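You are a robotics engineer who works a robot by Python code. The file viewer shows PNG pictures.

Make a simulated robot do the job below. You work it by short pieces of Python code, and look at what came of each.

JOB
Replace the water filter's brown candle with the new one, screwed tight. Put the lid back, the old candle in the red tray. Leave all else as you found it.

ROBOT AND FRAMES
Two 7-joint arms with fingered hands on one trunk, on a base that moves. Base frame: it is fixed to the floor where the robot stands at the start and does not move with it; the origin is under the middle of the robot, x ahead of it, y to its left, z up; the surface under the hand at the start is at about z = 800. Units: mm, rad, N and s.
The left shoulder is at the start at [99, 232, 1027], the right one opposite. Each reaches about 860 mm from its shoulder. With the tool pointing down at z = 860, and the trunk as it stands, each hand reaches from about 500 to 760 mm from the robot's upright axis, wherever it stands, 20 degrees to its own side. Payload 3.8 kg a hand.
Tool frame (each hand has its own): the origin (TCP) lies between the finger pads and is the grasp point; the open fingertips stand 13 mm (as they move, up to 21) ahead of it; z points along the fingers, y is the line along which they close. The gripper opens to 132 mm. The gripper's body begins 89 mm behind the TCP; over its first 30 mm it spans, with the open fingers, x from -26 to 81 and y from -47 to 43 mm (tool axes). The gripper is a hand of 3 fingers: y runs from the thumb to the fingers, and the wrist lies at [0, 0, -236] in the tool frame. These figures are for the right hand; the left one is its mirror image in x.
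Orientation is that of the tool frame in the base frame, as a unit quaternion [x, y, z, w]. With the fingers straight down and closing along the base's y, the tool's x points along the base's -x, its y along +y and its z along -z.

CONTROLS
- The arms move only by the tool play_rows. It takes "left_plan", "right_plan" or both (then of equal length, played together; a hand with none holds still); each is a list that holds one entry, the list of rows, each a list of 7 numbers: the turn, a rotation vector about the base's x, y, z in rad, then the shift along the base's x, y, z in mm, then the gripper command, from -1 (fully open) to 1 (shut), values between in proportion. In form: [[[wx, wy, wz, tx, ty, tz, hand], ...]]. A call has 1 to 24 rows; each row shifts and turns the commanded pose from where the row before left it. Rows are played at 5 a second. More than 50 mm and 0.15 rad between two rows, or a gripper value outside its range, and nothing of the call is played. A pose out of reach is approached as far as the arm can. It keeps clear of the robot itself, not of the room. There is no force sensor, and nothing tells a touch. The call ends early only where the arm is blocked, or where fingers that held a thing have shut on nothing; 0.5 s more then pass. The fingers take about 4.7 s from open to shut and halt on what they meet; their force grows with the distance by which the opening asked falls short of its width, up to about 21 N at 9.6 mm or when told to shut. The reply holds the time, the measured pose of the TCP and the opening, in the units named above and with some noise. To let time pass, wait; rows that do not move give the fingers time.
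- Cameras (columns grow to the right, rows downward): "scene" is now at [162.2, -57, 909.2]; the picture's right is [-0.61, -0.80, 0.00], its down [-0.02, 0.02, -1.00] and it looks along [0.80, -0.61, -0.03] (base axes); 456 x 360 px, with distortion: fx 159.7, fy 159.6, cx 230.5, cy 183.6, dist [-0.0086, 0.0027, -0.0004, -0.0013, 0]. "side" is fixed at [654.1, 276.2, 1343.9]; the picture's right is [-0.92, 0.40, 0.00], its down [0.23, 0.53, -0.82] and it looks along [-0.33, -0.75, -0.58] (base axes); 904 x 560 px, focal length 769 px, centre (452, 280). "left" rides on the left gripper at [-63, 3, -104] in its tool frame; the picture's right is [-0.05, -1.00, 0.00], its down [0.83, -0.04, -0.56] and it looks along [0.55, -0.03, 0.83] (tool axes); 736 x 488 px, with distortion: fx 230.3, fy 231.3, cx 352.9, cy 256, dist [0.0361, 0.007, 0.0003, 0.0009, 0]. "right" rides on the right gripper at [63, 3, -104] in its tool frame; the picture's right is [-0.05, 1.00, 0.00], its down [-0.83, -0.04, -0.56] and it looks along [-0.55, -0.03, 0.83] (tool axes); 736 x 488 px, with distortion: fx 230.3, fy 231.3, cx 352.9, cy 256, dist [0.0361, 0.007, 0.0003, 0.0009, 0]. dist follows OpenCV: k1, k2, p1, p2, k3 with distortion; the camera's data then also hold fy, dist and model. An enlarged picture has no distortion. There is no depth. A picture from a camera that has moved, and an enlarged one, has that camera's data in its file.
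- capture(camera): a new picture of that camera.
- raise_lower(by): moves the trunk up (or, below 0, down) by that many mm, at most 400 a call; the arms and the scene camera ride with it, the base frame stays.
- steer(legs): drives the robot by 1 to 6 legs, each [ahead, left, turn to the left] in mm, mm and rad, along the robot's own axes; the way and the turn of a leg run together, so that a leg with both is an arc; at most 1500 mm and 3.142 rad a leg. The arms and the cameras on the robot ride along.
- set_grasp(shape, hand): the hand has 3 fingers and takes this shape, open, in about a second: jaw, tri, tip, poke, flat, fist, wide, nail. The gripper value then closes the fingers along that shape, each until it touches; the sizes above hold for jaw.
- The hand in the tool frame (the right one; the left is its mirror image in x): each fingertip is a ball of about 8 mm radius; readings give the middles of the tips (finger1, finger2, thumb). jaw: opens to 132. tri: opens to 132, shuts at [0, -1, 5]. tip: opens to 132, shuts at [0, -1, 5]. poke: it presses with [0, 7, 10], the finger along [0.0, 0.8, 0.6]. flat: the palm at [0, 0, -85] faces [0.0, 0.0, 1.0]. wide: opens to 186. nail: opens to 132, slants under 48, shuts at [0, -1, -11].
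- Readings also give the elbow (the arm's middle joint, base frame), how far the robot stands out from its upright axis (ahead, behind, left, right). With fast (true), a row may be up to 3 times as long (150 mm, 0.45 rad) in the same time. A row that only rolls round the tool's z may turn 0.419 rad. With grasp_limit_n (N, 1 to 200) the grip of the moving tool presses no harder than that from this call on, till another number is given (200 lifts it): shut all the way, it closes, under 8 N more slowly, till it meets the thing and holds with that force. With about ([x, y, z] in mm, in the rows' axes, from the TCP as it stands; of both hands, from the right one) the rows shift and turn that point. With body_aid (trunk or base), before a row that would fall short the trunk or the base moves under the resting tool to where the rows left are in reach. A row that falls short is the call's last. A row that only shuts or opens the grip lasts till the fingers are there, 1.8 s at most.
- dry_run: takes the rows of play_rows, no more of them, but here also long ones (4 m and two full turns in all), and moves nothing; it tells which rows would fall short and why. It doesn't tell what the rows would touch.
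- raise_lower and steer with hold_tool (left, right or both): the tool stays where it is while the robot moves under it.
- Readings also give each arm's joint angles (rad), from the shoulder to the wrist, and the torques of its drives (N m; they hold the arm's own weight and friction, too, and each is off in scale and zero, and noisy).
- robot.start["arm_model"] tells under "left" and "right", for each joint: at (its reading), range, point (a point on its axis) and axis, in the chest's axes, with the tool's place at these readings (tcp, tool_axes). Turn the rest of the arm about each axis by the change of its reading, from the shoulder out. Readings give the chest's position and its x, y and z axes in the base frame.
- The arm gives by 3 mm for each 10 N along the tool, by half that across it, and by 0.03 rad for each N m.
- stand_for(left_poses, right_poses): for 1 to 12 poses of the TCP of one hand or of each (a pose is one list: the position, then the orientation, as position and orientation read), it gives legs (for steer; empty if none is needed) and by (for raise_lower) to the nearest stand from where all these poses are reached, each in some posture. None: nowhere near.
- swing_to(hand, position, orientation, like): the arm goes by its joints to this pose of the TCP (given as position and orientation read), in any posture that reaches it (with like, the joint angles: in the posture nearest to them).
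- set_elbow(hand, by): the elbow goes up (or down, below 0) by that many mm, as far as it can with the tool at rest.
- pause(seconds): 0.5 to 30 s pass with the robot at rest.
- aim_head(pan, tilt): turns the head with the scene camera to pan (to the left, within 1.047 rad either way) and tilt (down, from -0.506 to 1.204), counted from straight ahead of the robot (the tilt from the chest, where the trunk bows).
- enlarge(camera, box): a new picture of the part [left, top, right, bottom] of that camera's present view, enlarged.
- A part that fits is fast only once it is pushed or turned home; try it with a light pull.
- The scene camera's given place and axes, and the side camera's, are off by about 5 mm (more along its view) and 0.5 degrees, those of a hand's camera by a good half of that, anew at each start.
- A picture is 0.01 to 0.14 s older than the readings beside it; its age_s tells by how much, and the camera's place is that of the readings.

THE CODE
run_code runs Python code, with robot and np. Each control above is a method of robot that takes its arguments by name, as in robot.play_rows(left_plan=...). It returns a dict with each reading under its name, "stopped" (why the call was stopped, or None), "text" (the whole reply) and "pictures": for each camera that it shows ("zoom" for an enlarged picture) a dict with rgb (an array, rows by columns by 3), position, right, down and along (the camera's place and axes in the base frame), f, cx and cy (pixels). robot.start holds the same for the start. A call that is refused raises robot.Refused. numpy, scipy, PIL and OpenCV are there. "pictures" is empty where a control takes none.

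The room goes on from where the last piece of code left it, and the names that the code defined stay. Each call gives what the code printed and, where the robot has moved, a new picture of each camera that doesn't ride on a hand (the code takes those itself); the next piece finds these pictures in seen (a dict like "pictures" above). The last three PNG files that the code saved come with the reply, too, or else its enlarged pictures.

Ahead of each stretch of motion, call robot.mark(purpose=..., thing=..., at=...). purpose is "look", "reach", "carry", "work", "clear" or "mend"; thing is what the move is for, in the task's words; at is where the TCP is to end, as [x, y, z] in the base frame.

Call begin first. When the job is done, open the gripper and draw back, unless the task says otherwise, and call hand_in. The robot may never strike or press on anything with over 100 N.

Request:
begin()

```text
The code runs in /workdir/runs/start0.
clock: 0.0
left_position: [436.8, -51.9, 1050.0]
left_orientation: [0.0, 1.0, 0.0, 0.0]
left_width: 132.1
left_shape: jaw
left_fingertips: [[-11.7, 73.7, 5.4], [12.2, 73.1, 4.9], [0.1, -74.9, 3.4]]
left_joint angles: [2.532, 0.602, -1.107, 1.405, -1.164, 1.927, -0.079]
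left_joint torques: [20.62, 6.9, 5.87, -2.57, -0.24, 0.07, -0.14]
left_elbow: [386.1, 220.5, 1173.5]
right_position: [326.6, -395.5, 990.3]
right_orientation: [0.0, 1.0, 0.0, 0.0]
right_width: 131.7
right_shape: jaw
right_fingertips: [[12.4, 73.8, 4.9], [-12.8, 74.2, 5.9], [0.3, -75.1, 4.5]]
right_joint angles: [-0.344, 1.768, 1.531, 2.051, -1.07, 2.011, 2.307]
right_joint torques: [1.74, 6.22, 5.99, -1.65, -0.03, 0.06, 0.02]
right_elbow: [112.7, -556.0, 1087.4]
trunk travel left (down, up): [-313.0, 169.0]
robot x, y, heading: [-4.5, -2.6, 0.004]
stands out: [524.0, 287.0, 301.0, 624.0]
chest position: [52.6, -0.5, 1013.8]
chest axes: [[0.8505, 0.0, -0.526], [0.0, 1.0, 0.0], [0.526, 0.0, 0.8505]]
head pan, tilt: [-0.651, 0.026]
at 0 s; pictures: scene, side
```

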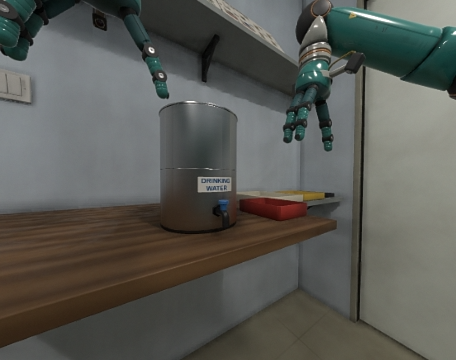

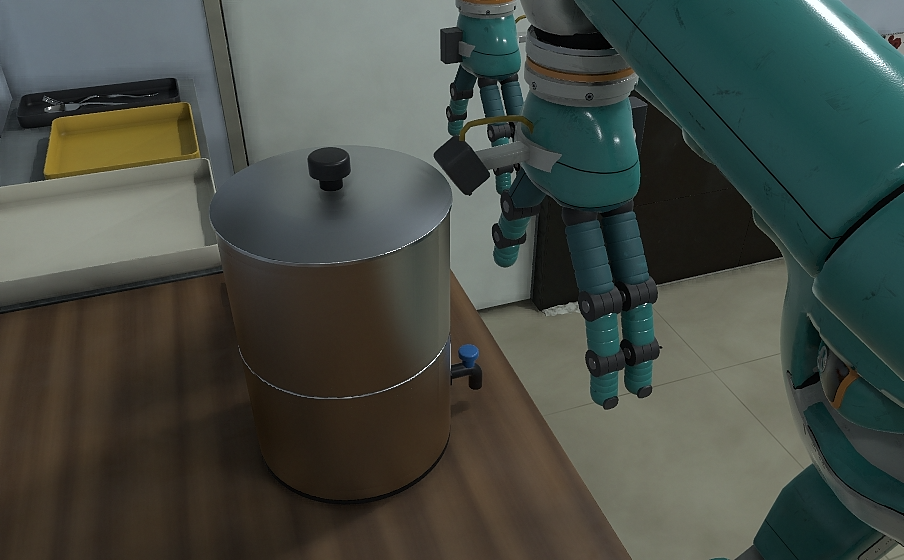

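```python
from PIL import Image
import json
def save(p,name,s=1):
    im=Image.fromarray(p['rgb'])
    if s!=1: im=im.resize((int(im.width*s),int(im.height*s)),Image.LANCZOS)
    im.save(name)
print(robot.start.keys())
print(robot.start['arm_model'])
P0={}
for c in ['scene','side','left','right']:
    r=robot.capture(camera=c)
    p=r['pictures'][c];P0[c]=p
    print(c,{k:v for k,v in p.items() if k!='rgb'})
save(P0['scene'],'scene.png',2)
save(P0['left'],'left.png',1.5)
save(P0['right'],'right.png',1.5)
```

```text
dict_keys(['stopped', 'text', 'clock', 'left_position', 'left_orientation', 'left_width', 'left_shape', 'left_fingertips', 'left_joint angles', 'left_joint torques', 'left_elbow', 'right_position', 'right_orientation', 'right_width', 'right_shape', 'right_fingertips', 'right_joint angles', 'right_joint torques', 'right_elbow', 'trunk travel left (down, up)', 'robot x, y, heading', 'stands out', 'chest position', 'chest axes', 'head pan, tilt', 'pictures', 'arm_model'])
{'left': {'at': [2.53265, 0.60196, -1.10724, 1.40499, -1.16344, 1.92772, -0.07802], 'range': [[-1.15192, 2.96706], [-0.40143, 2.56563], [-2.56563, 2.56563], [0.03491, 2.51327], [-2.86234, 2.86234], [-2.00713, 2.00713], [-3.00197, 3.00197]], 'point': [[20.0, 173.9, 0.0], [31.7, 231.9, 35.5], [84.5, 237.0, 116.3], [201.4, 220.6, 310.9], [206.8, 137.9, 366.3], [182.2, -51.2, 434.2], [211.2, -51.2, 387.5]], 'axis': [[0.0, -0.9553, -0.2955], [-0.8202, -0.1691, 0.5465], [-0.5462, -0.0526, -0.836], [0.8097, -0.2889, -0.5108], [0.1215, 0.9341, -0.3357], [0.848, 0.0781, 0.5243], [-0.5259, 0.0, 0.8506]], 'slides': [False, False, False, False, False, False, False], 'tcp': [306.5, -51.2, 233.2], 'tool_axes': [[-0.8506, -0.0002, -0.5259], [-0.0001, 1.0, -0.0001], [0.5259, 0.0, -0.8506]]}, 'right': {'at': [-0.34453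, 1.76872, 1.53083, 2.05146, -1.06901, 2.00992, 2.30698], 'range': [[-1.15192, 2.96706], [-0.40143, 2.56563], [-2.56563, 2.56563], [0.03491, 2.51327], [-2.86234, 2.86234], [-2.00713, 2.00713], [-3.00197, 3.00197]], 'point': [[20.0, -173.9, 0.0], [13.1, -242.6, 1.1], [9.8, -337.2, 20.7], [13.1, -552.9, 93.3], [50.3, -518.3, 179.1], [120.5, -395.3, 323.6], [149.5, -395.3, 276.9]], 'axis': [[0.0, -0.9553, 0.2955], [-0.9413, 0.0998, 0.3226], [-0.0344, -0.9787, 0.2023], [-0.9271, 0.1069, 0.3594], [0.347, 0.6078, 0.7142], [-0.5705, 0.7413, -0.3537], [0.5263, -0.0008, -0.8503]], 'slides': [False, False, False, False, False, False, False], 'tcp': [244.9, -395.5, 122.7], 'tool_axes': [[-0.8503, 0.0003, -0.5263], [0.0006, 1.0, -0.0005], [0.5263, -0.0008, -0.8503]]}}
scene {'position': array([162.2, -57. , 909.2]), 'right': array([-0.6054, -0.796 ,  0.    ]), 'down': array([-0.0205,  0.0156, -0.9997]), 'along': array([ 0.7957, -0.6052, -0.0257]), 'f': 159.7, 'cx': 230.5, 'cy': 183.6, 'fy': 159.6, 'dist': array([-0.0086,  0.0027, -0.0004, -0.0013,  0.    ]), 'model': 'radial', 'age_s': 0.054}
side {'position': array([ 654.1,  276.2, 1343.9]), 'right': array([-0.916 ,  0.4013,  0.    ]), 'down': array([ 0.231 ,  0.5272, -0.8177]), 'along': array([-0.3281, -0.749 , -0.5756]), 'f': 769.3, 'cx': 452.0, 'cy': 280.0, 'age_s': 0.034}
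left {'position': array([ 498.6,  -49.2, 1154.4]), 'right': array([ 0.0528, -0.9986, -0.0011]), 'down': array([-0.8303, -0.0445,  0.5556]), 'along': array([-0.5549, -0.0285, -0.8314]), 'f': 230.3, 'cx': 352.9, 'cy': 256.0, 'fy': 231.3, 'dist': array([0.0361, 0.007 , 0.0003, 0.0009, 0.    ]), 'model': 'radial', 'age_s': 0.022}
right {'position': array([ 264.1, -392.5, 1093.9]), 'right': array([ 5.140e-02,  9.986e-01, -7.000e-04]), 'down': array([ 0.8307, -0.0423,  0.5551]), 'along': array([ 0.5544, -0.0291, -0.8317]), 'f': 230.3, 'cx': 352.9, 'cy': 256.0, 'fy': 231.3, 'dist': array([0.0361, 0.007 , 0.0003, 0.0009, 0.    ]), 'model': 'radial', 'age_s': 0.032}
at 0 s; pictures: scene.png, left.png, right.png
```

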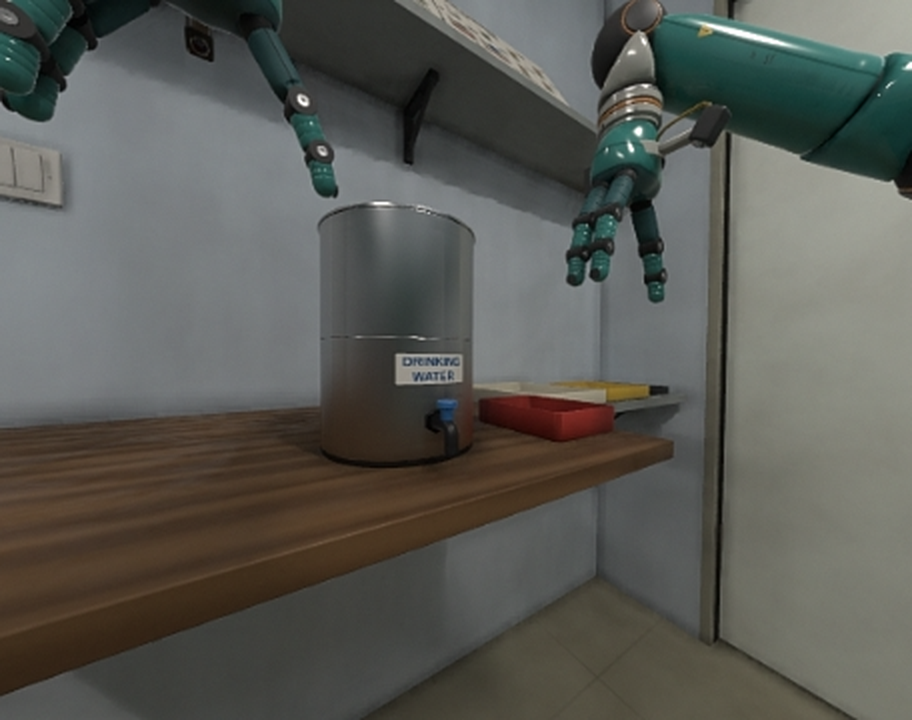

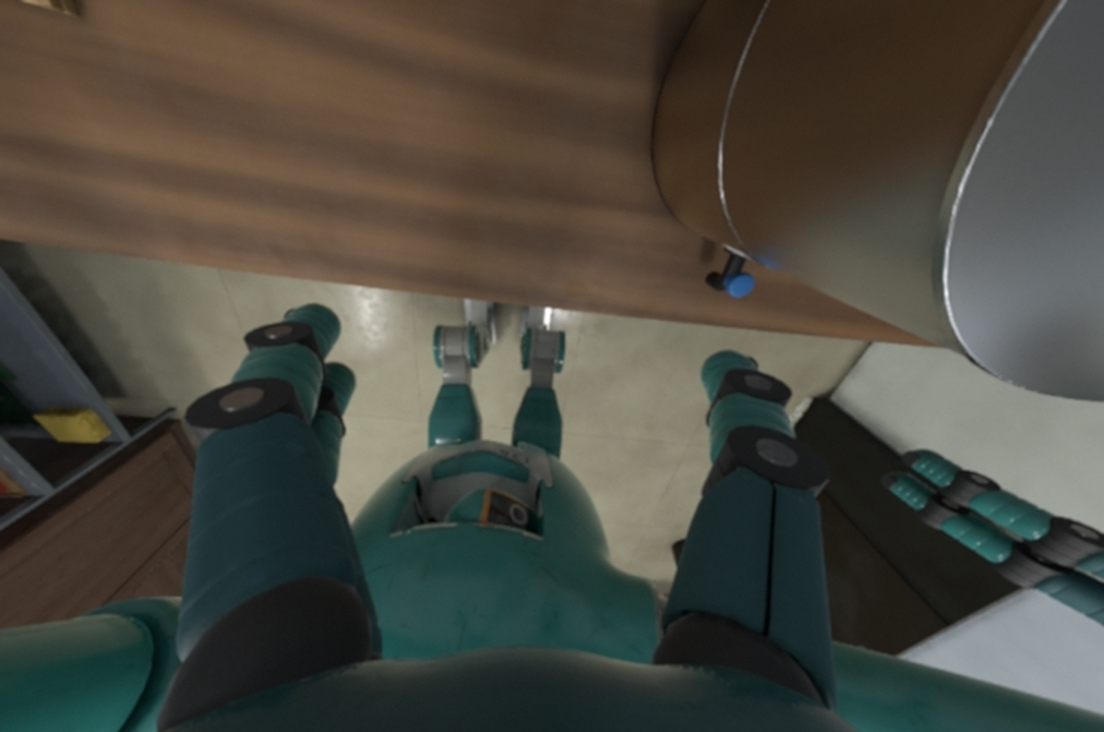

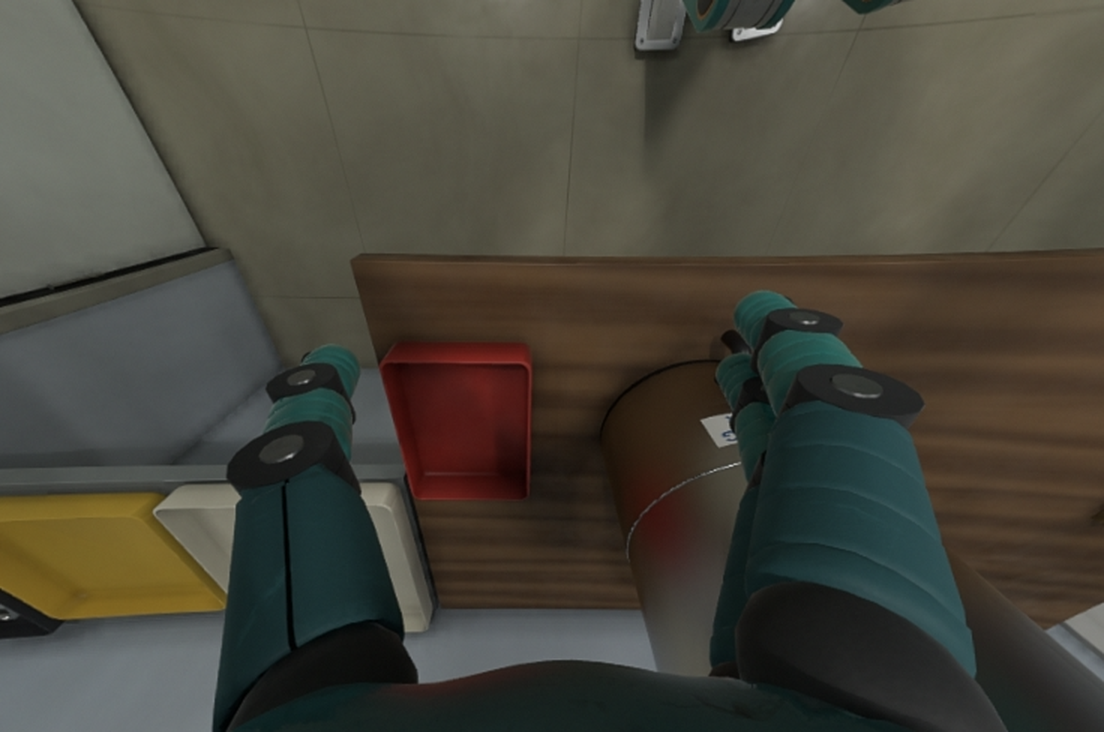

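```python
Z={}
def zoom(cam,box,name):
    r=robot.enlarge(camera=cam,box=box)
    p=r['pictures']['zoom'];Z[name]=p
    save(p,name+'.png')
    print(name,p['rgb'].shape,{k:v for k,v in p.items() if k!='rgb'})
    return p
zoom('scene',[130,80,330,250],'s_filter')
zoom('side',[190,120,490,300],'side_lid')
robot.mark(purpose='look',thing='new candle',at=[436.8,-51.9,1050])
r=robot.aim_head(pan=0.2,tilt=0.026)
print(r['text'])
```

```text
s_filter (360, 456, 3) {'position': array([162.2, -57. , 909.2]), 'right': array([-0.6054, -0.796 ,  0.    ]), 'down': array([-0.0205,  0.0156, -0.9997]), 'along': array([ 0.7957, -0.6052, -0.0257]), 'f': 335.7, 'cx': 228.2, 'cy': 219.1, 'age_s': 0.054}
side_lid (560, 904, 3) {'position': array([ 654.1,  276.2, 1343.9]), 'right': array([-0.916 ,  0.4013,  0.    ]), 'down': array([ 0.231 ,  0.5272, -0.8177]), 'along': array([-0.3281, -0.749 , -0.5756]), 'f': 2318.1, 'cx': 789.5, 'cy': 490.9, 'age_s': 0.034}
clock: 1.6
left_position: [436.8, -51.8, 1050.0]
left_orientation: [0.0, 1.0, 0.0, 0.0]
left_width: 132.1
left_shape: jaw
left_fingertips: [[-11.7, 73.7, 5.4], [12.2, 73.1, 4.9], [0.1, -74.9, 3.4]]
left_joint angles: [2.532, 0.602, -1.107, 1.405, -1.164, 1.929, -0.079]
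left_joint torques: [20.64, 6.7, 6.34, -2.34, -0.25, 0.12, -0.16]
left_elbow: [386.1, 220.5, 1173.5]
right_position: [326.6, -395.5, 990.3]
right_orientation: [0.0, 1.0, 0.0, 0.0]
right_width: 131.7
right_shape: jaw
right_fingertips: [[12.4, 73.8, 4.9], [-12.8, 74.2, 5.9], [0.3, -75.1, 4.5]]
right_joint angles: [-0.344, 1.768, 1.531, 2.051, -1.07, 2.011, 2.307]
right_joint torques: [1.72, 6.18, 6.07, -1.68, -0.01, 0.08, 0.0]
right_elbow: [112.7, -556.0, 1087.4]
trunk travel left (down, up): [-313.0, 169.0]
robot x, y, heading: [-4.5, -2.6, 0.004]
stands out: [524.0, 287.0, 301.0, 624.0]
chest position: [52.6, -0.5, 1013.8]
chest axes: [[0.8505, 0.0, -0.526], [0.0, 1.0, 0.0], [0.526, 0.0, 0.8505]]
head pan, tilt: [0.199, 0.026]
at 2 s; pictures: scene, side, s_filter.png, side_lid.png
```

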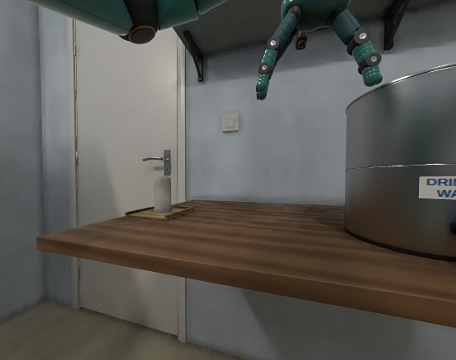

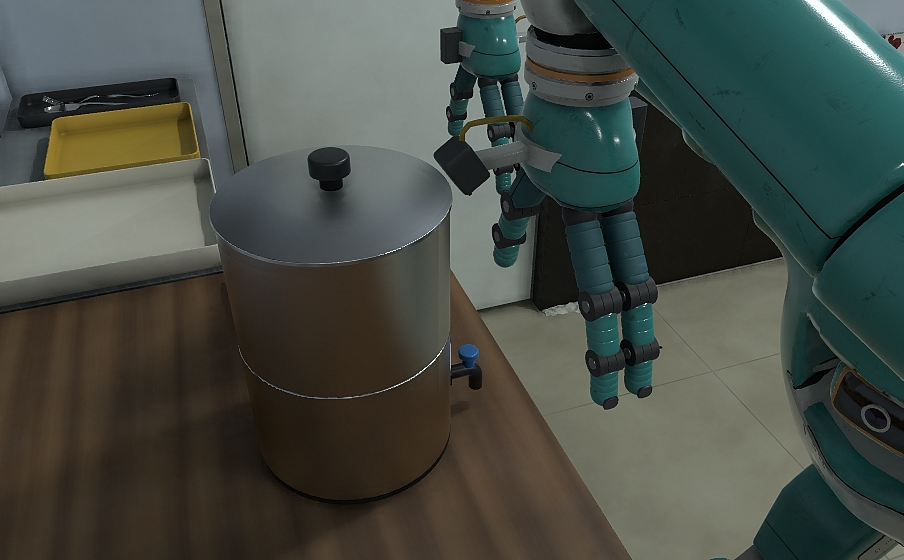

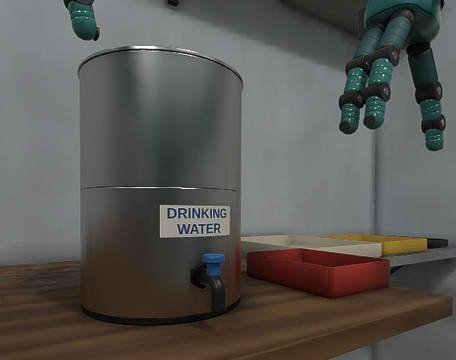

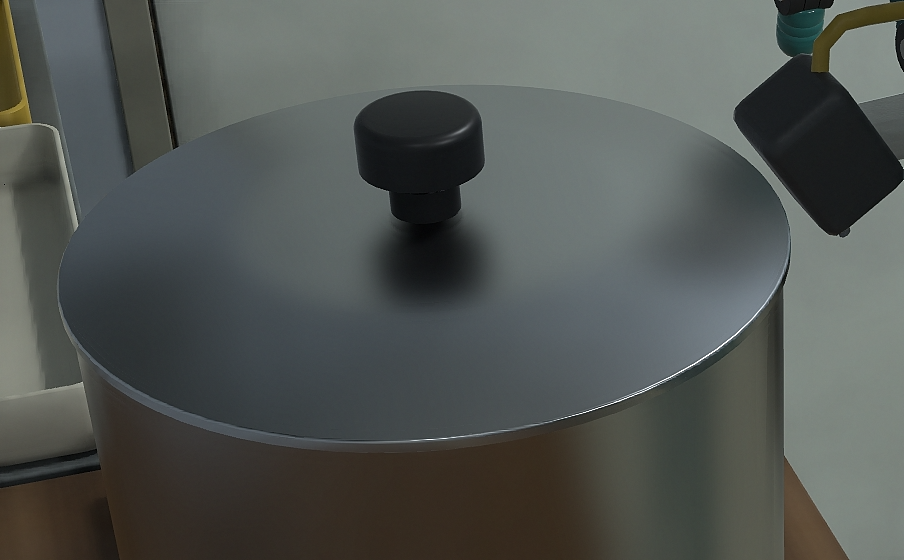

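```python
P1=dict(seen)
print({k:v for k,v in P1['scene'].items() if k!='rgb'})
p=zoom('scene',[118,162,200,228],'s_new'); save(p,'s_new.png',2)
p=zoom('scene',[120,0,456,200],'s_shelf'); save(p,'s_shelf.png',2)
save(P1['scene'],'scene1.png',2.5)
```

```text
{'position': array([179.6,  18.7, 909.2]), 'right': array([ 0.1984, -0.9801,  0.    ]), 'down': array([-0.0252, -0.0051, -0.9997]), 'along': array([ 0.9798,  0.1984, -0.0257]), 'f': 159.7, 'cx': 230.5, 'cy': 183.6, 'fy': 159.6, 'dist': array([-0.0086,  0.0027, -0.0004, -0.0013,  0.    ]), 'model': 'radial', 'age_s': 0.027}
s_new (360, 456, 3) {'position': array([179.6,  18.7, 909.2]), 'right': array([ 0.1984, -0.9801,  0.    ]), 'down': array([-0.0252, -0.0051, -0.9997]), 'along': array([ 0.9798,  0.1984, -0.0257]), 'f': 867.9, 'cx': 616.8, 'cy': 117.4, 'age_s': 0.027}
s_shelf (360, 456, 3) {'position': array([179.6,  18.7, 909.2]), 'right': array([ 0.1984, -0.9801,  0.    ]), 'down': array([-0.0252, -0.0051, -0.9997]), 'along': array([ 0.9798,  0.1984, -0.0257]), 'f': 214.9, 'cx': 148.8, 'cy': 249.6, 'age_s': 0.027}
at 2 s; pictures: s_new.png, s_shelf.png, scene1.png
```

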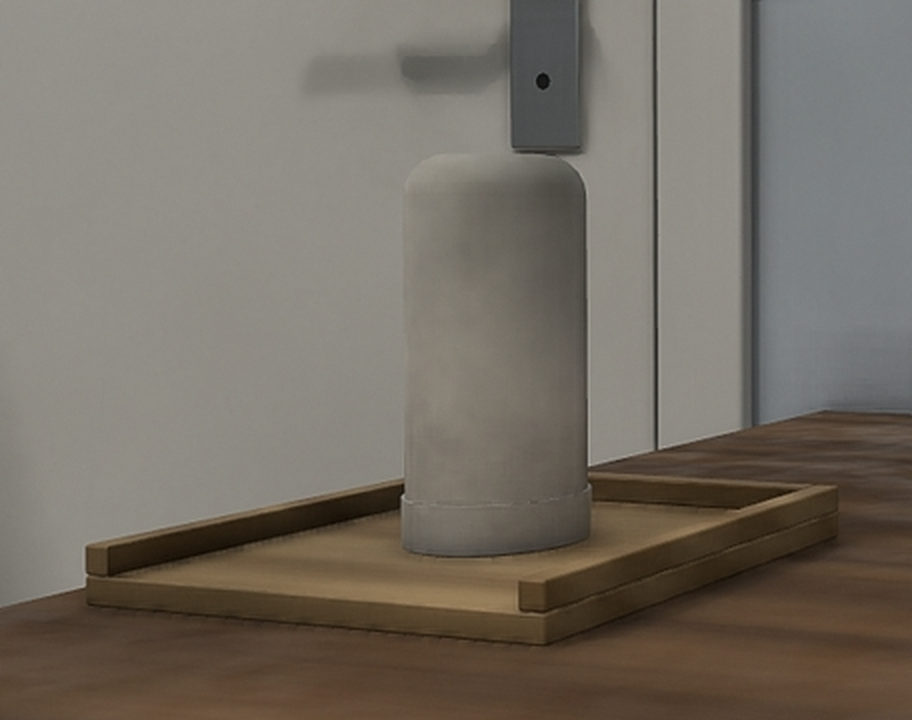

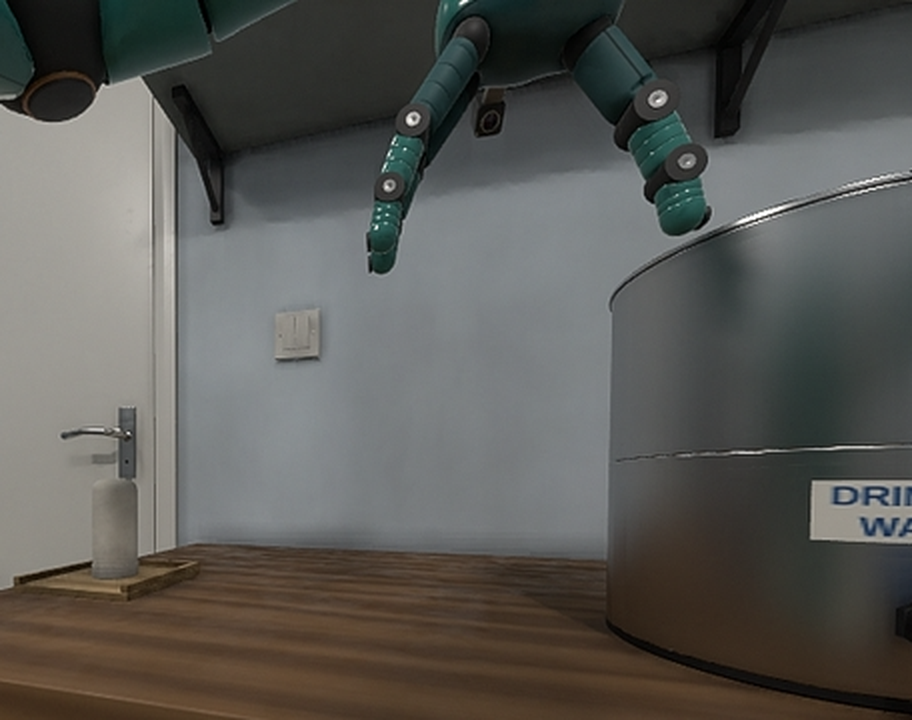

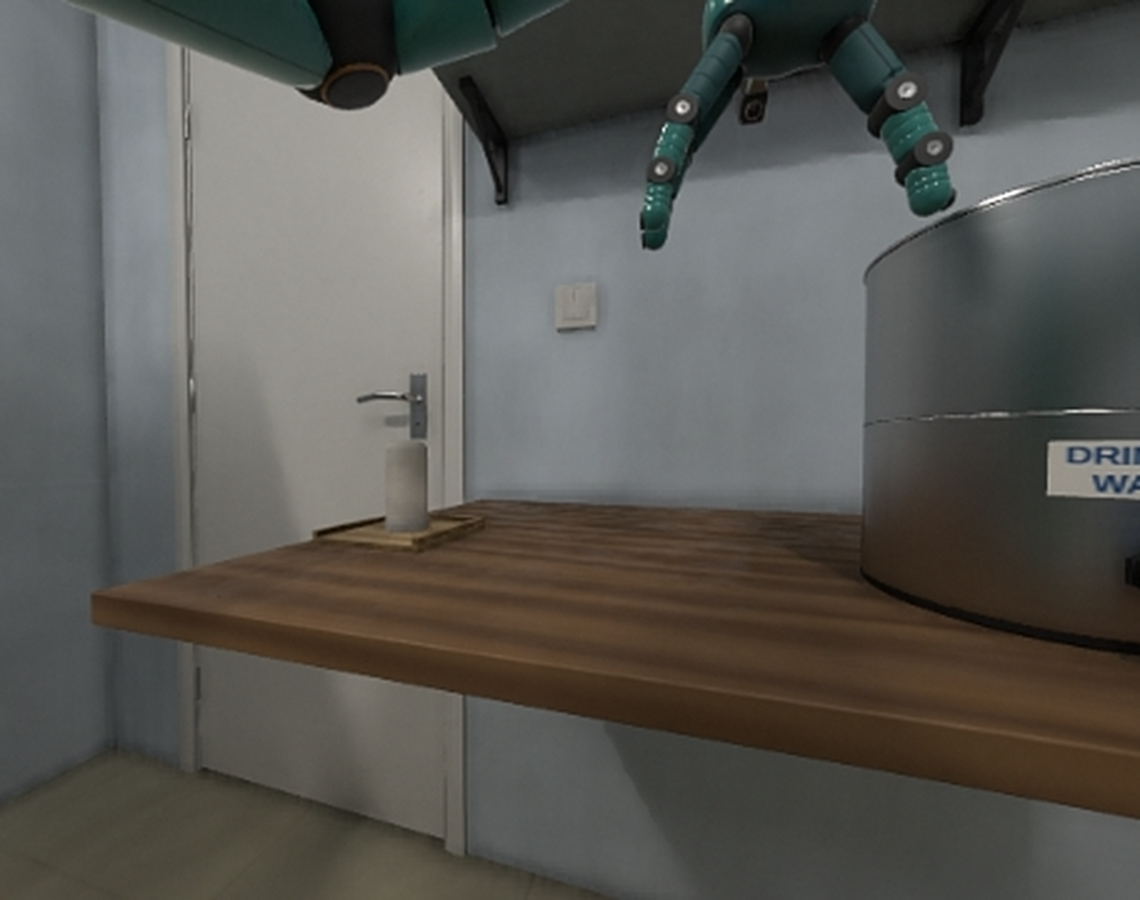

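```python
import cv2
from scipy.spatial.transform import Rotation as Rot
from scipy.optimize import least_squares
np.set_printoptions(precision=2,suppress=True)
def ray(p,u,v):
    fy=p.get('fy',p['f'])
    K=np.array([[p['f'],0,p['cx']],[0,fy,p['cy']],[0,0,1.]])
    d=np.array(p['dist'],float) if 'dist' in p else np.zeros(5)
    x,y=cv2.undistortPointsIter(np.array([[[u,v]]],float),K,d,None,None,(3,100,1e-8))[0,0]
    r=x*np.array(p['right'])+y*np.array(p['down'])+np.array(p['along'])
    return np.array(p['position'],float),r/np.linalg.norm(r)
def proj(p,X):
    X=np.atleast_2d(X).astype(float)-p['position']
    c=np.stack([X@p['right'],X@p['down'],X@p['along']],1)
    fy=p.get('fy',p['f'])
    K=np.array([[p['f'],0,p['cx']],[0,fy,p['cy']],[0,0,1.]])
    d=np.array(p['dist'],float) if 'dist' in p else np.zeros(5)
    return cv2.projectPoints(c,np.zeros(3),np.zeros(3),K,d)[0][:,0]
def onz(p,u,v,z):
    o,r=ray(p,u,v);return o+r*(z-o[2])/r[2]
def tri(*obs):
    A=np.zeros((3,3));b=np.zeros(3);rs=[ray(*o) for o in obs]
    for o,r in rs:
        M=np.eye(3)-np.outer(r,r);A+=M;b+=M@o
    X=np.linalg.solve(A,b)
    return X,[round(float(np.linalg.norm(np.cross(X-o,r))),1) for o,r in rs]
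def circ(c,r,n=720):
    t=np.linspace(0,2*np.pi,n)
    return np.stack([c[0]+r*np.cos(t),c[1]+r*np.sin(t),np.full(n,c[2])],1)
def fitcirc(obs,x0):
    def res(x):
        out=[]
        C=circ(x[:3],x[3],3000)
        for p,pts in obs:
            for uv in pts:
                o,r=ray(p,*uv)
                out.append(np.min(np.linalg.norm(np.cross(C-o,r),axis=1)))
        return out
    s=least_squares(res,x0,diff_step=1e-3)
    return s.x,s.fun
print('tap',tri((P0['side'],468,349),(Z['s_filter'],213,255),(P0['left'],740/1.5,286/1.5)))
lidobs=[(Z['side_lid'],[(58,285),(100,367),(200,417),(400,440),(600,405),(740,332),(790,245),(740,156),(600,99),(500,85),(300,108),(150,165)]),
 (Z['s_filter'],[(78,72),(100,53),(150,45),(200,53),(230,66),(243,82)]),
 (P1['scene'],[(864/2.5,275/2.5),(900/2.5,238/2.5),(1000/2.5,194/2.5),(1130/2.5,158/2.5)]),
 (P0['left'],[(1060/1.5,6/1.5),(1000/1.5,105/1.5),(960/1.5,195/1.5),(946/1.5,280/1.5),(970/1.5,360/1.5),(1040/1.5,393/1.5),(1100/1.5,399/1.5)])]
print(fitcirc(lidobs,[540,-240,1040,90]))
botobs=[(P0['side'],[(265,466),(300,495),(345,504),(400,492),(440,462)]),(Z['s_filter'],[(82,313),(110,322),(160,325),(200,321),(238,308)]),(P1['scene'],[(863/2.5,577/2.5),(920/2.5,607/2.5),(1030/2.5,637/2.5),(1130/2.5,652/2.5)]),(P0['right'],[(601/1.5,430/1.5),(625/1.5,387/1.5),(690/1.5,361/1.5)]),(P0['left'],[(652/1.5,150/1.5),(667/1.5,75/1.5),(670/1.5,208/1.5)])]
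print(fitcirc(botobs,[540,-240,800,90]))
```

```text
tap (array([ 414.04, -229.98,  868.28]), [1.9, 1.0, 2.4])
(array([ 527.73, -237.87, 1056.05,   92.72]), array([0.59, 1.18, 0.78, 0.18, 0.52, 0.92, 1.97, 2.37, 1.96, 1.11, 1.82,
       0.93, 1.28, 0.42, 2.65, 2.32, 2.31, 2.32, 1.47, 1.23, 1.15, 0.99,
       0.59, 0.5 , 0.42, 0.05, 0.94, 0.33, 1.59]))
(array([ 528.16, -238.22,  801.68,   90.11]), array([1.6 , 0.62, 1.25, 1.65, 0.1 , 1.5 , 0.87, 0.25, 0.57, 2.91, 0.54,
       0.18, 0.48, 0.37, 1.88, 0.43, 1.49, 1.06, 0.29, 0.14]))
at 2 s; pictures: none, as the robot has not moved
```

```python
def onaxis(p,u,v,xy):
    o,r=ray(p,u,v);t=((np.array(xy)-o[:2])@r[:2])/(r[:2]@r[:2]);return o+r*t,t
for uv in [(419,118),(420,163),(425,207),(354,128),(484,128),(390,200),(461,200)]:
    print(uv,onaxis(Z['side_lid'],*uv,(528,-238)))
print('seam',fitcirc([(P0['side'],[(240,350),(262,380),(335,398),(400,385),(440,356)]),(Z['s_filter'],[(82,188),(160,187),(238,191)]),(P1['scene'],[(866/2.5,425/2.5),(1000/2.5,414/2.5),(1130/2.5,410/2.5)])],[528,-238,930,90]))
p=Z['s_new']
for n,uv,z in [('bFL',(88,604),800),('bFR',(546,645),800),('bBR',(837,536),800),('cand front',(497,556),808),('cand L',(402,543),808),('cand R',(592,538),808)]:
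    print(n,onz(p,uv[0]/2,uv[1]/2,z))
print('board corner tri',tri((p,273,322.5),(P0['left'],76/1.5,15/1.5)), tri((p,273,322.5),(P0['right'],1092/1.5,517/1.5)))
p=P0['right']
for uv in [(396,344),(530,344),(531,365),(381,365),(412,499),(528,498)]:
    print('tray',uv,onz(p,uv[0]/1.5,uv[1]/1.5,800),onz(p,uv[0]/1.5,uv[1]/1.5,840))
print('tray top corner',tri((P0['right'],531/1.5,365/1.5),(Z['s_filter'],333,267)),tri((P0['right'],528/1.5,498/1.5),(Z['s_filter'],247,252)),tri((P0['right'],381/1.5,365/1.5),(Z['s_filter'],389,260)))
print('table corner',tri((P0['right'],351/1.5,261/1.5),(P0['scene'],336,220.5)))
print('table edge',onz(P1['scene'],92/2.5,594/2.5,800),onz(P1['scene'],1130/2.5,748/2.5,800),onz(P1['scene'],480/2.5,500/2.5,800),onz(P1['scene'],860/2.5,515/2.5,800),onz(P0['right'],540/1.5,608/1.5,800))
print('bracket',tri((P0['scene'],408/2,163/2),(P1['scene'],970/2.5,125/2.5)))
```

```text
(419, 118) (array([ 528.73, -238.18, 1089.52]), np.float64(587.3746034656848))
(420, 163) (array([ 529.58, -238.38, 1077.24]), np.float64(592.7980805625231))
(425, 207) (array([ 529.46, -238.35, 1064.84]), np.float64(598.4795929040291))
(354, 128) (array([ 544.41, -241.48, 1088.41]), np.float64(587.617467014427))
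(484, 128) (array([ 513.6 , -234.03, 1085.68]), np.float64(588.8607767587068))
(390, 200) (array([ 537.76, -240.2 , 1067.7 ]), np.float64(597.0676379818134))
(461, 200) (array([ 520.58, -236.07, 1066.05]), np.float64(597.8682499972251))
seam (array([ 528.2 , -237.59,  930.56,   91.49]), array([0.31, 0.53, 0.3 , 0.07, 0.22, 1.54, 0.28, 0.54, 0.34, 0.99, 1.39]))
bFL [566.08 405.48 800.  ]
bFR [552.81 262.76 800.  ]
bBR [689.55 249.77 800.  ]
cand front [607.55 313.32 808.  ]
cand L [618.   350.91 808.  ]
cand R [635.31 301.49 808.  ]
board corner tri (array([543.75, 257.41, 802.97]), [0.6, 0.6]) (array([786.23, 414.16, 729.09]), [2.9, 2.9])
tray (396, 344) [ 408.35 -526.42  800.  ] [ 388.72 -508.19  840.  ]
tray (530, 344) [ 414.63 -399.84  800.  ] [ 394.15 -398.84  840.  ]
tray (531, 365) [ 437.68 -400.01  800.  ] [ 414.05 -398.98  840.  ]
tray (381, 365) [ 430.28 -547.08  800.  ] [ 407.66 -526.04  840.  ]
tray (412, 499) [ 631.02 -564.49  800.  ] [ 581.08 -541.08  840.  ]
tray (528, 498) [ 637.53 -413.71  800.  ] [ 586.71 -410.83  840.  ]
tray top corner (array([ 409.25, -400.38,  842.46]), [3.3, 3.3]) (array([ 580.29, -411.63,  842.73]), [2.1, 2.1]) (array([ 405.29, -527.05,  839.37]), [2.6, 2.6])
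table corner (array([ 331.12, -543.94,  797.95]), [1.6, 1.6])
table edge [397.46 432.94 800.  ] [ 358.36 -151.47  800.  ] [969.67 387.7  800.  ] [ 910.61 -310.54  800.  ] [ 928.83 -408.47  800.  ]
bracket (array([ 905.47, -451.28, 1408.22]), [3.2, 3.2])
at 2 s; pictures: none, as the robot has not moved
```

```python
def onx(p,u,v,x):
    o,r=ray(p,u,v);return o+r*(x-o[0])/r[0]
a=onx(P1['scene'],950/2.5,45/2.5,920);print('shelf rear',a)
print('shelf front',onz(P0['scene'],397/2,0,a[2]),onz(P0['scene'],590/2,150/2,a[2]),onz(P1['scene'],432/2.5,68/2.5,a[2]))
AM=robot.start['arm_model']
def fk(hand,q,full=False):
    m=AM[hand];R=np.eye(3);t=np.zeros(3);pts=[]
    for i in range(7):
        a=np.array(m['axis'][i]);a=a/np.linalg.norm(a);p=np.array(m['point'][i])
        pts.append(R@p+t)
        Ri=Rot.from_rotvec(a*(q[i]-m['at'][i])).as_matrix()
        t=R@(p-Ri@p)+t;R=R@Ri
    pos=R@np.array(m['tcp'])+t;Ro=R@np.array(m['tool_axes']).T
    return (pos,Ro,pts) if full else (pos,Ro)
def down(yaw): return Rot.from_rotvec([0,0,yaw])*Rot.from_quat([0,1,0,0])
def pose(p,R): return list(map(float,p))+list(map(float,R.as_quat()))
S=r
for h in ['left','right']:
    p,R=fk(h,S[h+'_joint angles']);C=np.array(S['chest axes']).T
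    print(C@p+S['chest position'],Rot.from_matrix(C@R).as_quat())
F=np.array([528,-238.])
def sf(**k):
    r=robot.stand_for(**k);print(r['text'])
sf(right_poses=[pose([*F,1020],down(0)),pose([*F,1190],down(0)),pose([495,-470,900],down(0))])
sf(left_poses=[pose([*F,1020],down(0)),pose([*F,1190],down(0)),pose([625,322,900],down(0))])
sf(left_poses=[pose([*F,1020],down(0)),pose([*F,1190],down(0)),pose([625,322,900],down(0))],right_poses=[pose([*F,1020],down(0)),pose([*F,1190],down(0)),pose([495,-470,900],down(0))])
```

```text
shelf rear [ 920.   -430.15 1541.26]
shelf front [ 688.19 -316.74 1541.26] [ 703.8  -960.07 1541.26] [ 795.15  386.7  1541.26]
[ 436.09  -51.35 1050.74] [ 0.  1.  0. -0.]
[ 325.4  -396.47  989.49] [ 0.  1. -0.  0.]
legs: [[150.0, 0.0, 0.0]]
by: 100.0
legs: [[225.0, -150.0, 0.0]]
by: 100.0
legs: [[225.0, -75.0, 0.0]]
by: 100.0
at 2 s; pictures: scene, side
```

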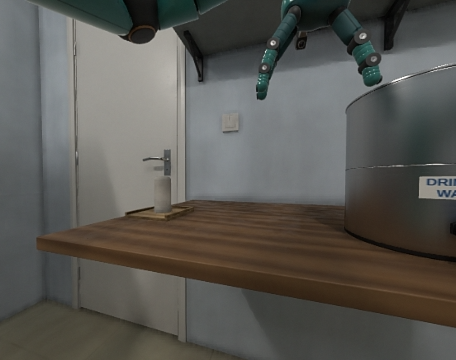

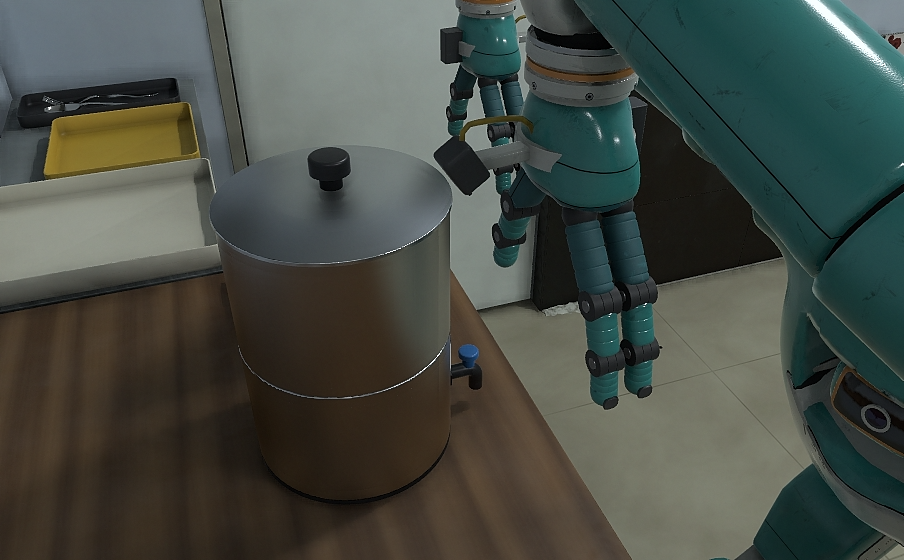

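```python
robot.mark(purpose='reach',thing='lid',at=[437,-52,1200])
S=robot.raise_lower(by=150)
print(S['text'])
```

```text
clock: 4.0
left_position: [438.9, -51.6, 1198.8]
left_orientation: [-0.001, 1.0, 0.0, -0.002]
left_width: 132.1
left_shape: jaw
left_fingertips: [[-11.7, 73.7, 5.4], [12.2, 73.1, 4.9], [0.1, -74.9, 3.4]]
left_joint angles: [2.164, 0.476, -1.089, 1.194, -1.257, 1.925, -0.276]
left_joint torques: [21.86, 9.04, 5.98, -1.63, -0.16, 0.14, -0.12]
left_elbow: [336.3, 203.5, 1324.4]
right_position: [327.7, -395.9, 1136.1]
right_orientation: [0.0, 1.0, 0.0, -0.003]
right_width: 131.7
right_shape: jaw
right_fingertips: [[12.4, 73.8, 4.9], [-12.8, 74.2, 5.9], [0.3, -75.1, 4.5]]
right_joint angles: [-0.157, 1.97, 0.792, 1.916, -1.058, 1.791, 2.157]
right_joint torques: [4.11, 8.53, 6.85, -1.74, -0.05, 0.13, 0.06]
right_elbow: [71.4, -531.7, 1299.7]
trunk travel left (down, up): [-463.0, 19.0]
robot x, y, heading: [-4.4, -2.6, 0.004]
stands out: [526.0, 280.0, 300.0, 609.0]
chest position: [-0.3, -0.7, 1167.7]
chest axes: [[0.9776, 0.0001, -0.2104], [-0.0001, 1.0, 0.0002], [0.2104, -0.0001, 0.9776]]
head pan, tilt: [0.201, 0.026]
at 4 s; pictures: scene, side
```

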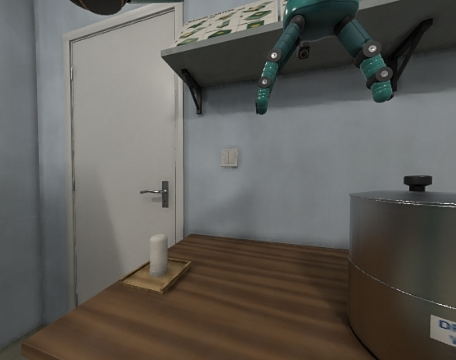

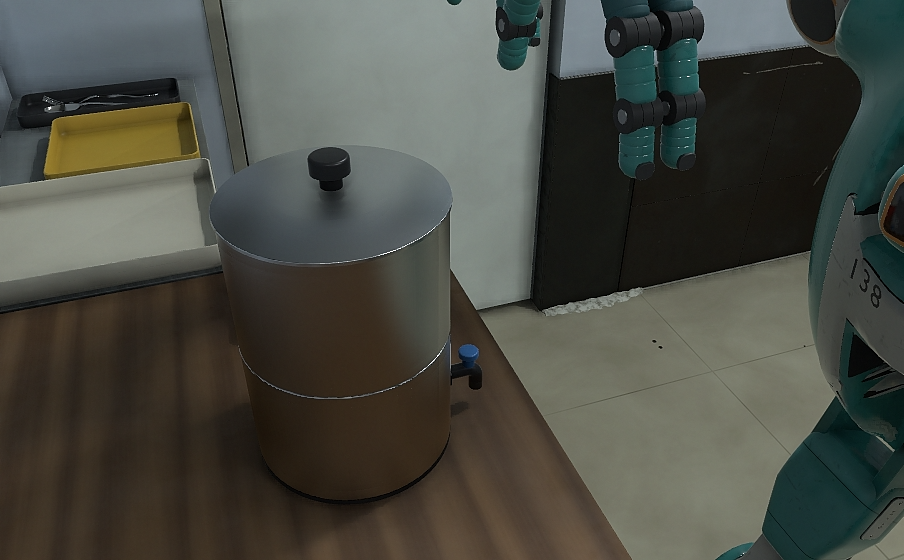

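```python
P2=dict(seen);print({k:v for k,v in P2['scene'].items() if k!='rgb'})
p=zoom('scene',[118,228,200,298],'s_new2'); save(p,'s_new2.png',2)
p=zoom('scene',[380,155,456,215],'s_knob'); save(p,'s_knob.png',2)
class Arm:
    def __init__(s,h):
        m=AM[h];s.a=np.array(m['axis']);s.a/=np.linalg.norm(s.a,axis=1)[:,None];s.p=np.array(m['point']);s.at=np.array(m['at']);s.rng=np.array(m['range']);s.tcp=np.array(m['tcp']);s.T=np.array(m['tool_axes']).T
        s.K=[np.array([[0,-a[2],a[1]],[a[2],0,-a[0]],[-a[1],a[0],0]]) for a in s.a]
    def fk(s,q):
        R=np.eye(3);t=np.zeros(3);pts=[];ax=[]
        for i in range(7):
            pts.append(R@s.p[i]+t);ax.append(R@s.a[i]);d=q[i]-s.at[i];K=s.K[i]
            Ri=np.eye(3)+np.sin(d)*K+(1-np.cos(d))*K@K
            t=R@(s.p[i]-Ri@s.p[i])+t;R=R@Ri
        return R@s.tcp+t,R@s.T,np.array(pts),np.array(ax)
    def ik(s,p,R,q0,mg=0.03,it=80):
        q=np.clip(np.array(q0,float),s.rng[:,0]+mg,s.rng[:,1]-mg)
        for k in range(it):
            P,Rr,pts,ax=s.fk(q)
            e=np.r_[(p-P)/300,Rot.from_matrix(R@Rr.T).as_rotvec()]
            if np.linalg.norm(e)<5e-4:break
            J=np.r_[np.cross(ax,P-pts).T/300,ax.T]
            for _ in range(3):
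                dq=J.T@np.linalg.solve(J@J.T+1e-3*np.eye(6),e)
                bad=((q<=s.rng[:,0]+mg+1e-6)&(dq<0))|((q>=s.rng[:,1]-mg-1e-6)&(dq>0))
                if not bad.any():break
                J[:,bad]=0
            dq*=min(1,0.3/(np.abs(dq).max()+1e-9))
            q=np.clip(q+dq,s.rng[:,0]+mg,s.rng[:,1]-mg)
        return q,np.linalg.norm(e)*300,pts
ARM={h:Arm(h) for h in ['left','right']}
def chest(S,d=(0,0,0)):
    C=np.array(S['chest axes']).T;c=np.array(S['chest position'],float)
    b=np.r_[S['robot x, y, heading'][:2],0];Rz=Rot.from_rotvec([0,0,d[2]]).as_matrix()
    return Rz@C,Rz@(c-b)+b+[d[0],d[1],0]
def IK(h,p,R,q0,ch):
    C,c=ch;q,e,pts=ARM[h].ik(C.T@(np.array(p)-c),C.T@R.as_matrix(),q0)
    return q,e,pts@C.T+c
for d in [(150,-100,0),(180,-100,0),(180,-150,0),(180,-200,0),(200,-150,0),(170,-150,-0.2),(200,-150,-0.15),(220,-150,0)]:
    ch=chest(S,d);out=[]
    for h,p in [('left',[*F,1020]),('left',[*F,1180]),('left',[625,322,900]),('left',[625,322,980]),('right',[*F,1020]),('right',[*F,1180]),('right',[495,-470,890])]:
        q,e,_=IK(h,p,down(0),S[h+'_joint angles'],ch);out.append((round(e,1),round(q[3],2),round(q[5],2),round(q[6],2)))
    print(d,[tuple(map(float,o)) for o in out])
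```

```text
{'position': array([ 200.9,   18.6, 1087.9]), 'right': array([ 0.2 , -0.98, -0.  ]), 'down': array([-0.03, -0.01, -1.  ]), 'along': array([ 0.98,  0.2 , -0.03]), 'f': 159.7, 'cx': 230.5, 'cy': 183.6, 'fy': 159.6, 'dist': array([-0.01,  0.  , -0.  , -0.  ,  0.  ]), 'model': 'radial', 'age_s': 0.028}
s_new2 (360, 456, 3) {'position': array([ 200.9,   18.6, 1087.9]), 'right': array([ 0.2 , -0.98, -0.  ]), 'down': array([-0.03, -0.01, -1.  ]), 'along': array([ 0.98,  0.2 , -0.03]), 'f': 814.0, 'cx': 593.0, 'cy': -226.8, 'age_s': 0.028}
s_knob (360, 456, 3) {'position': array([ 200.9,   18.6, 1087.9]), 'right': array([ 0.2 , -0.98, -0.  ]), 'down': array([-0.03, -0.01, -1.  ]), 'along': array([ 0.98,  0.2 , -0.03]), 'f': 942.3, 'cx': -890.6, 'cy': 170.7, 'age_s': 0.028}
(150, -100, 0) [(0.0, 1.44, 1.62, 0.02), (0.0, 1.18, 1.86, -0.1), (0.0, 1.61, 1.39, -1.13), (0.0, 1.61, 1.56, -1.14), (34.6, 2.04, 1.22, 2.74), (47.1, 1.73, 1.61, 2.66), (0.0, 2.09, 0.83, 2.25)]
(180, -100, 0) [(0.0, 1.54, 1.61, 0.12), (0.0, 1.29, 1.84, 0.01), (0.0, 1.74, 1.35, -1.08), (0.0, 1.74, 1.53, -1.1), (28.1, 2.11, 1.23, 2.83), (27.8, 1.82, 1.62, 2.72), (0.0, 2.2, 0.87, 2.33)]
(180, -150, 0) [(0.0, 1.72, 1.61, 0.14), (0.0, 1.48, 1.85, 0.05), (0.0, 1.63, 1.33, -1.24), (0.0, 1.63, 1.51, -1.26), (56.2, 2.2, 1.22, 2.97), (77.8, 1.83, 1.53, 2.81), (0.0, 2.26, 0.79, 2.51)]
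(180, -200, 0) [(0.0, 1.88, 1.63, 0.15), (0.0, 1.64, 1.86, 0.06), (0.0, 1.49, 1.32, -1.41), (0.0, 1.49, 1.51, -1.42), (107.4, 2.13, 1.31, 2.97), (128.2, 1.82, 1.44, 2.89), (0.0, 2.29, 0.72, 2.67)]
(200, -150, 0) [(0.0, 1.78, 1.61, 0.21), (0.0, 1.54, 1.84, 0.11), (0.0, 1.71, 1.3, -1.22), (0.0, 1.71, 1.48, -1.24), (53.8, 2.23, 1.16, 2.97), (65.8, 1.88, 1.53, 2.84), (0.1, 2.33, 0.81, 2.56)]
(170, -150, -0.2) [(0.0, 1.88, 1.62, 0.27), (0.0, 1.63, 1.86, 0.19), (0.0, 1.74, 1.12, -1.29), (0.0, 1.74, 1.33, -1.31), (178.7, 2.04, 1.34, 2.92), (166.4, 1.77, 1.41, 2.71), (0.0, 2.02, 0.93, 2.38)]
(200, -150, -0.15) [(0.1, 1.91, 1.61, 0.33), (0.0, 1.67, 1.84, 0.24), (0.0, 1.82, 1.12, -1.25), (0.0, 1.82, 1.32, -1.28), (116.9, 2.19, 1.33, 2.97), (119.3, 1.86, 1.44, 2.76), (0.0, 2.19, 0.74, 2.44)]
(220, -150, 0) [(0.1, 1.84, 1.6, 0.28), (0.1, 1.6, 1.82, 0.18), (0.0, 1.79, 1.26, -1.21), (0.0, 1.79, 1.45, -1.23), (51.7, 2.21, 1.3, 2.97), (61.5, 1.92, 1.46, 2.82), (0.1, 2.4, 0.84, 2.61)]
at 4 s; pictures: s_new2.png, s_knob.png
```

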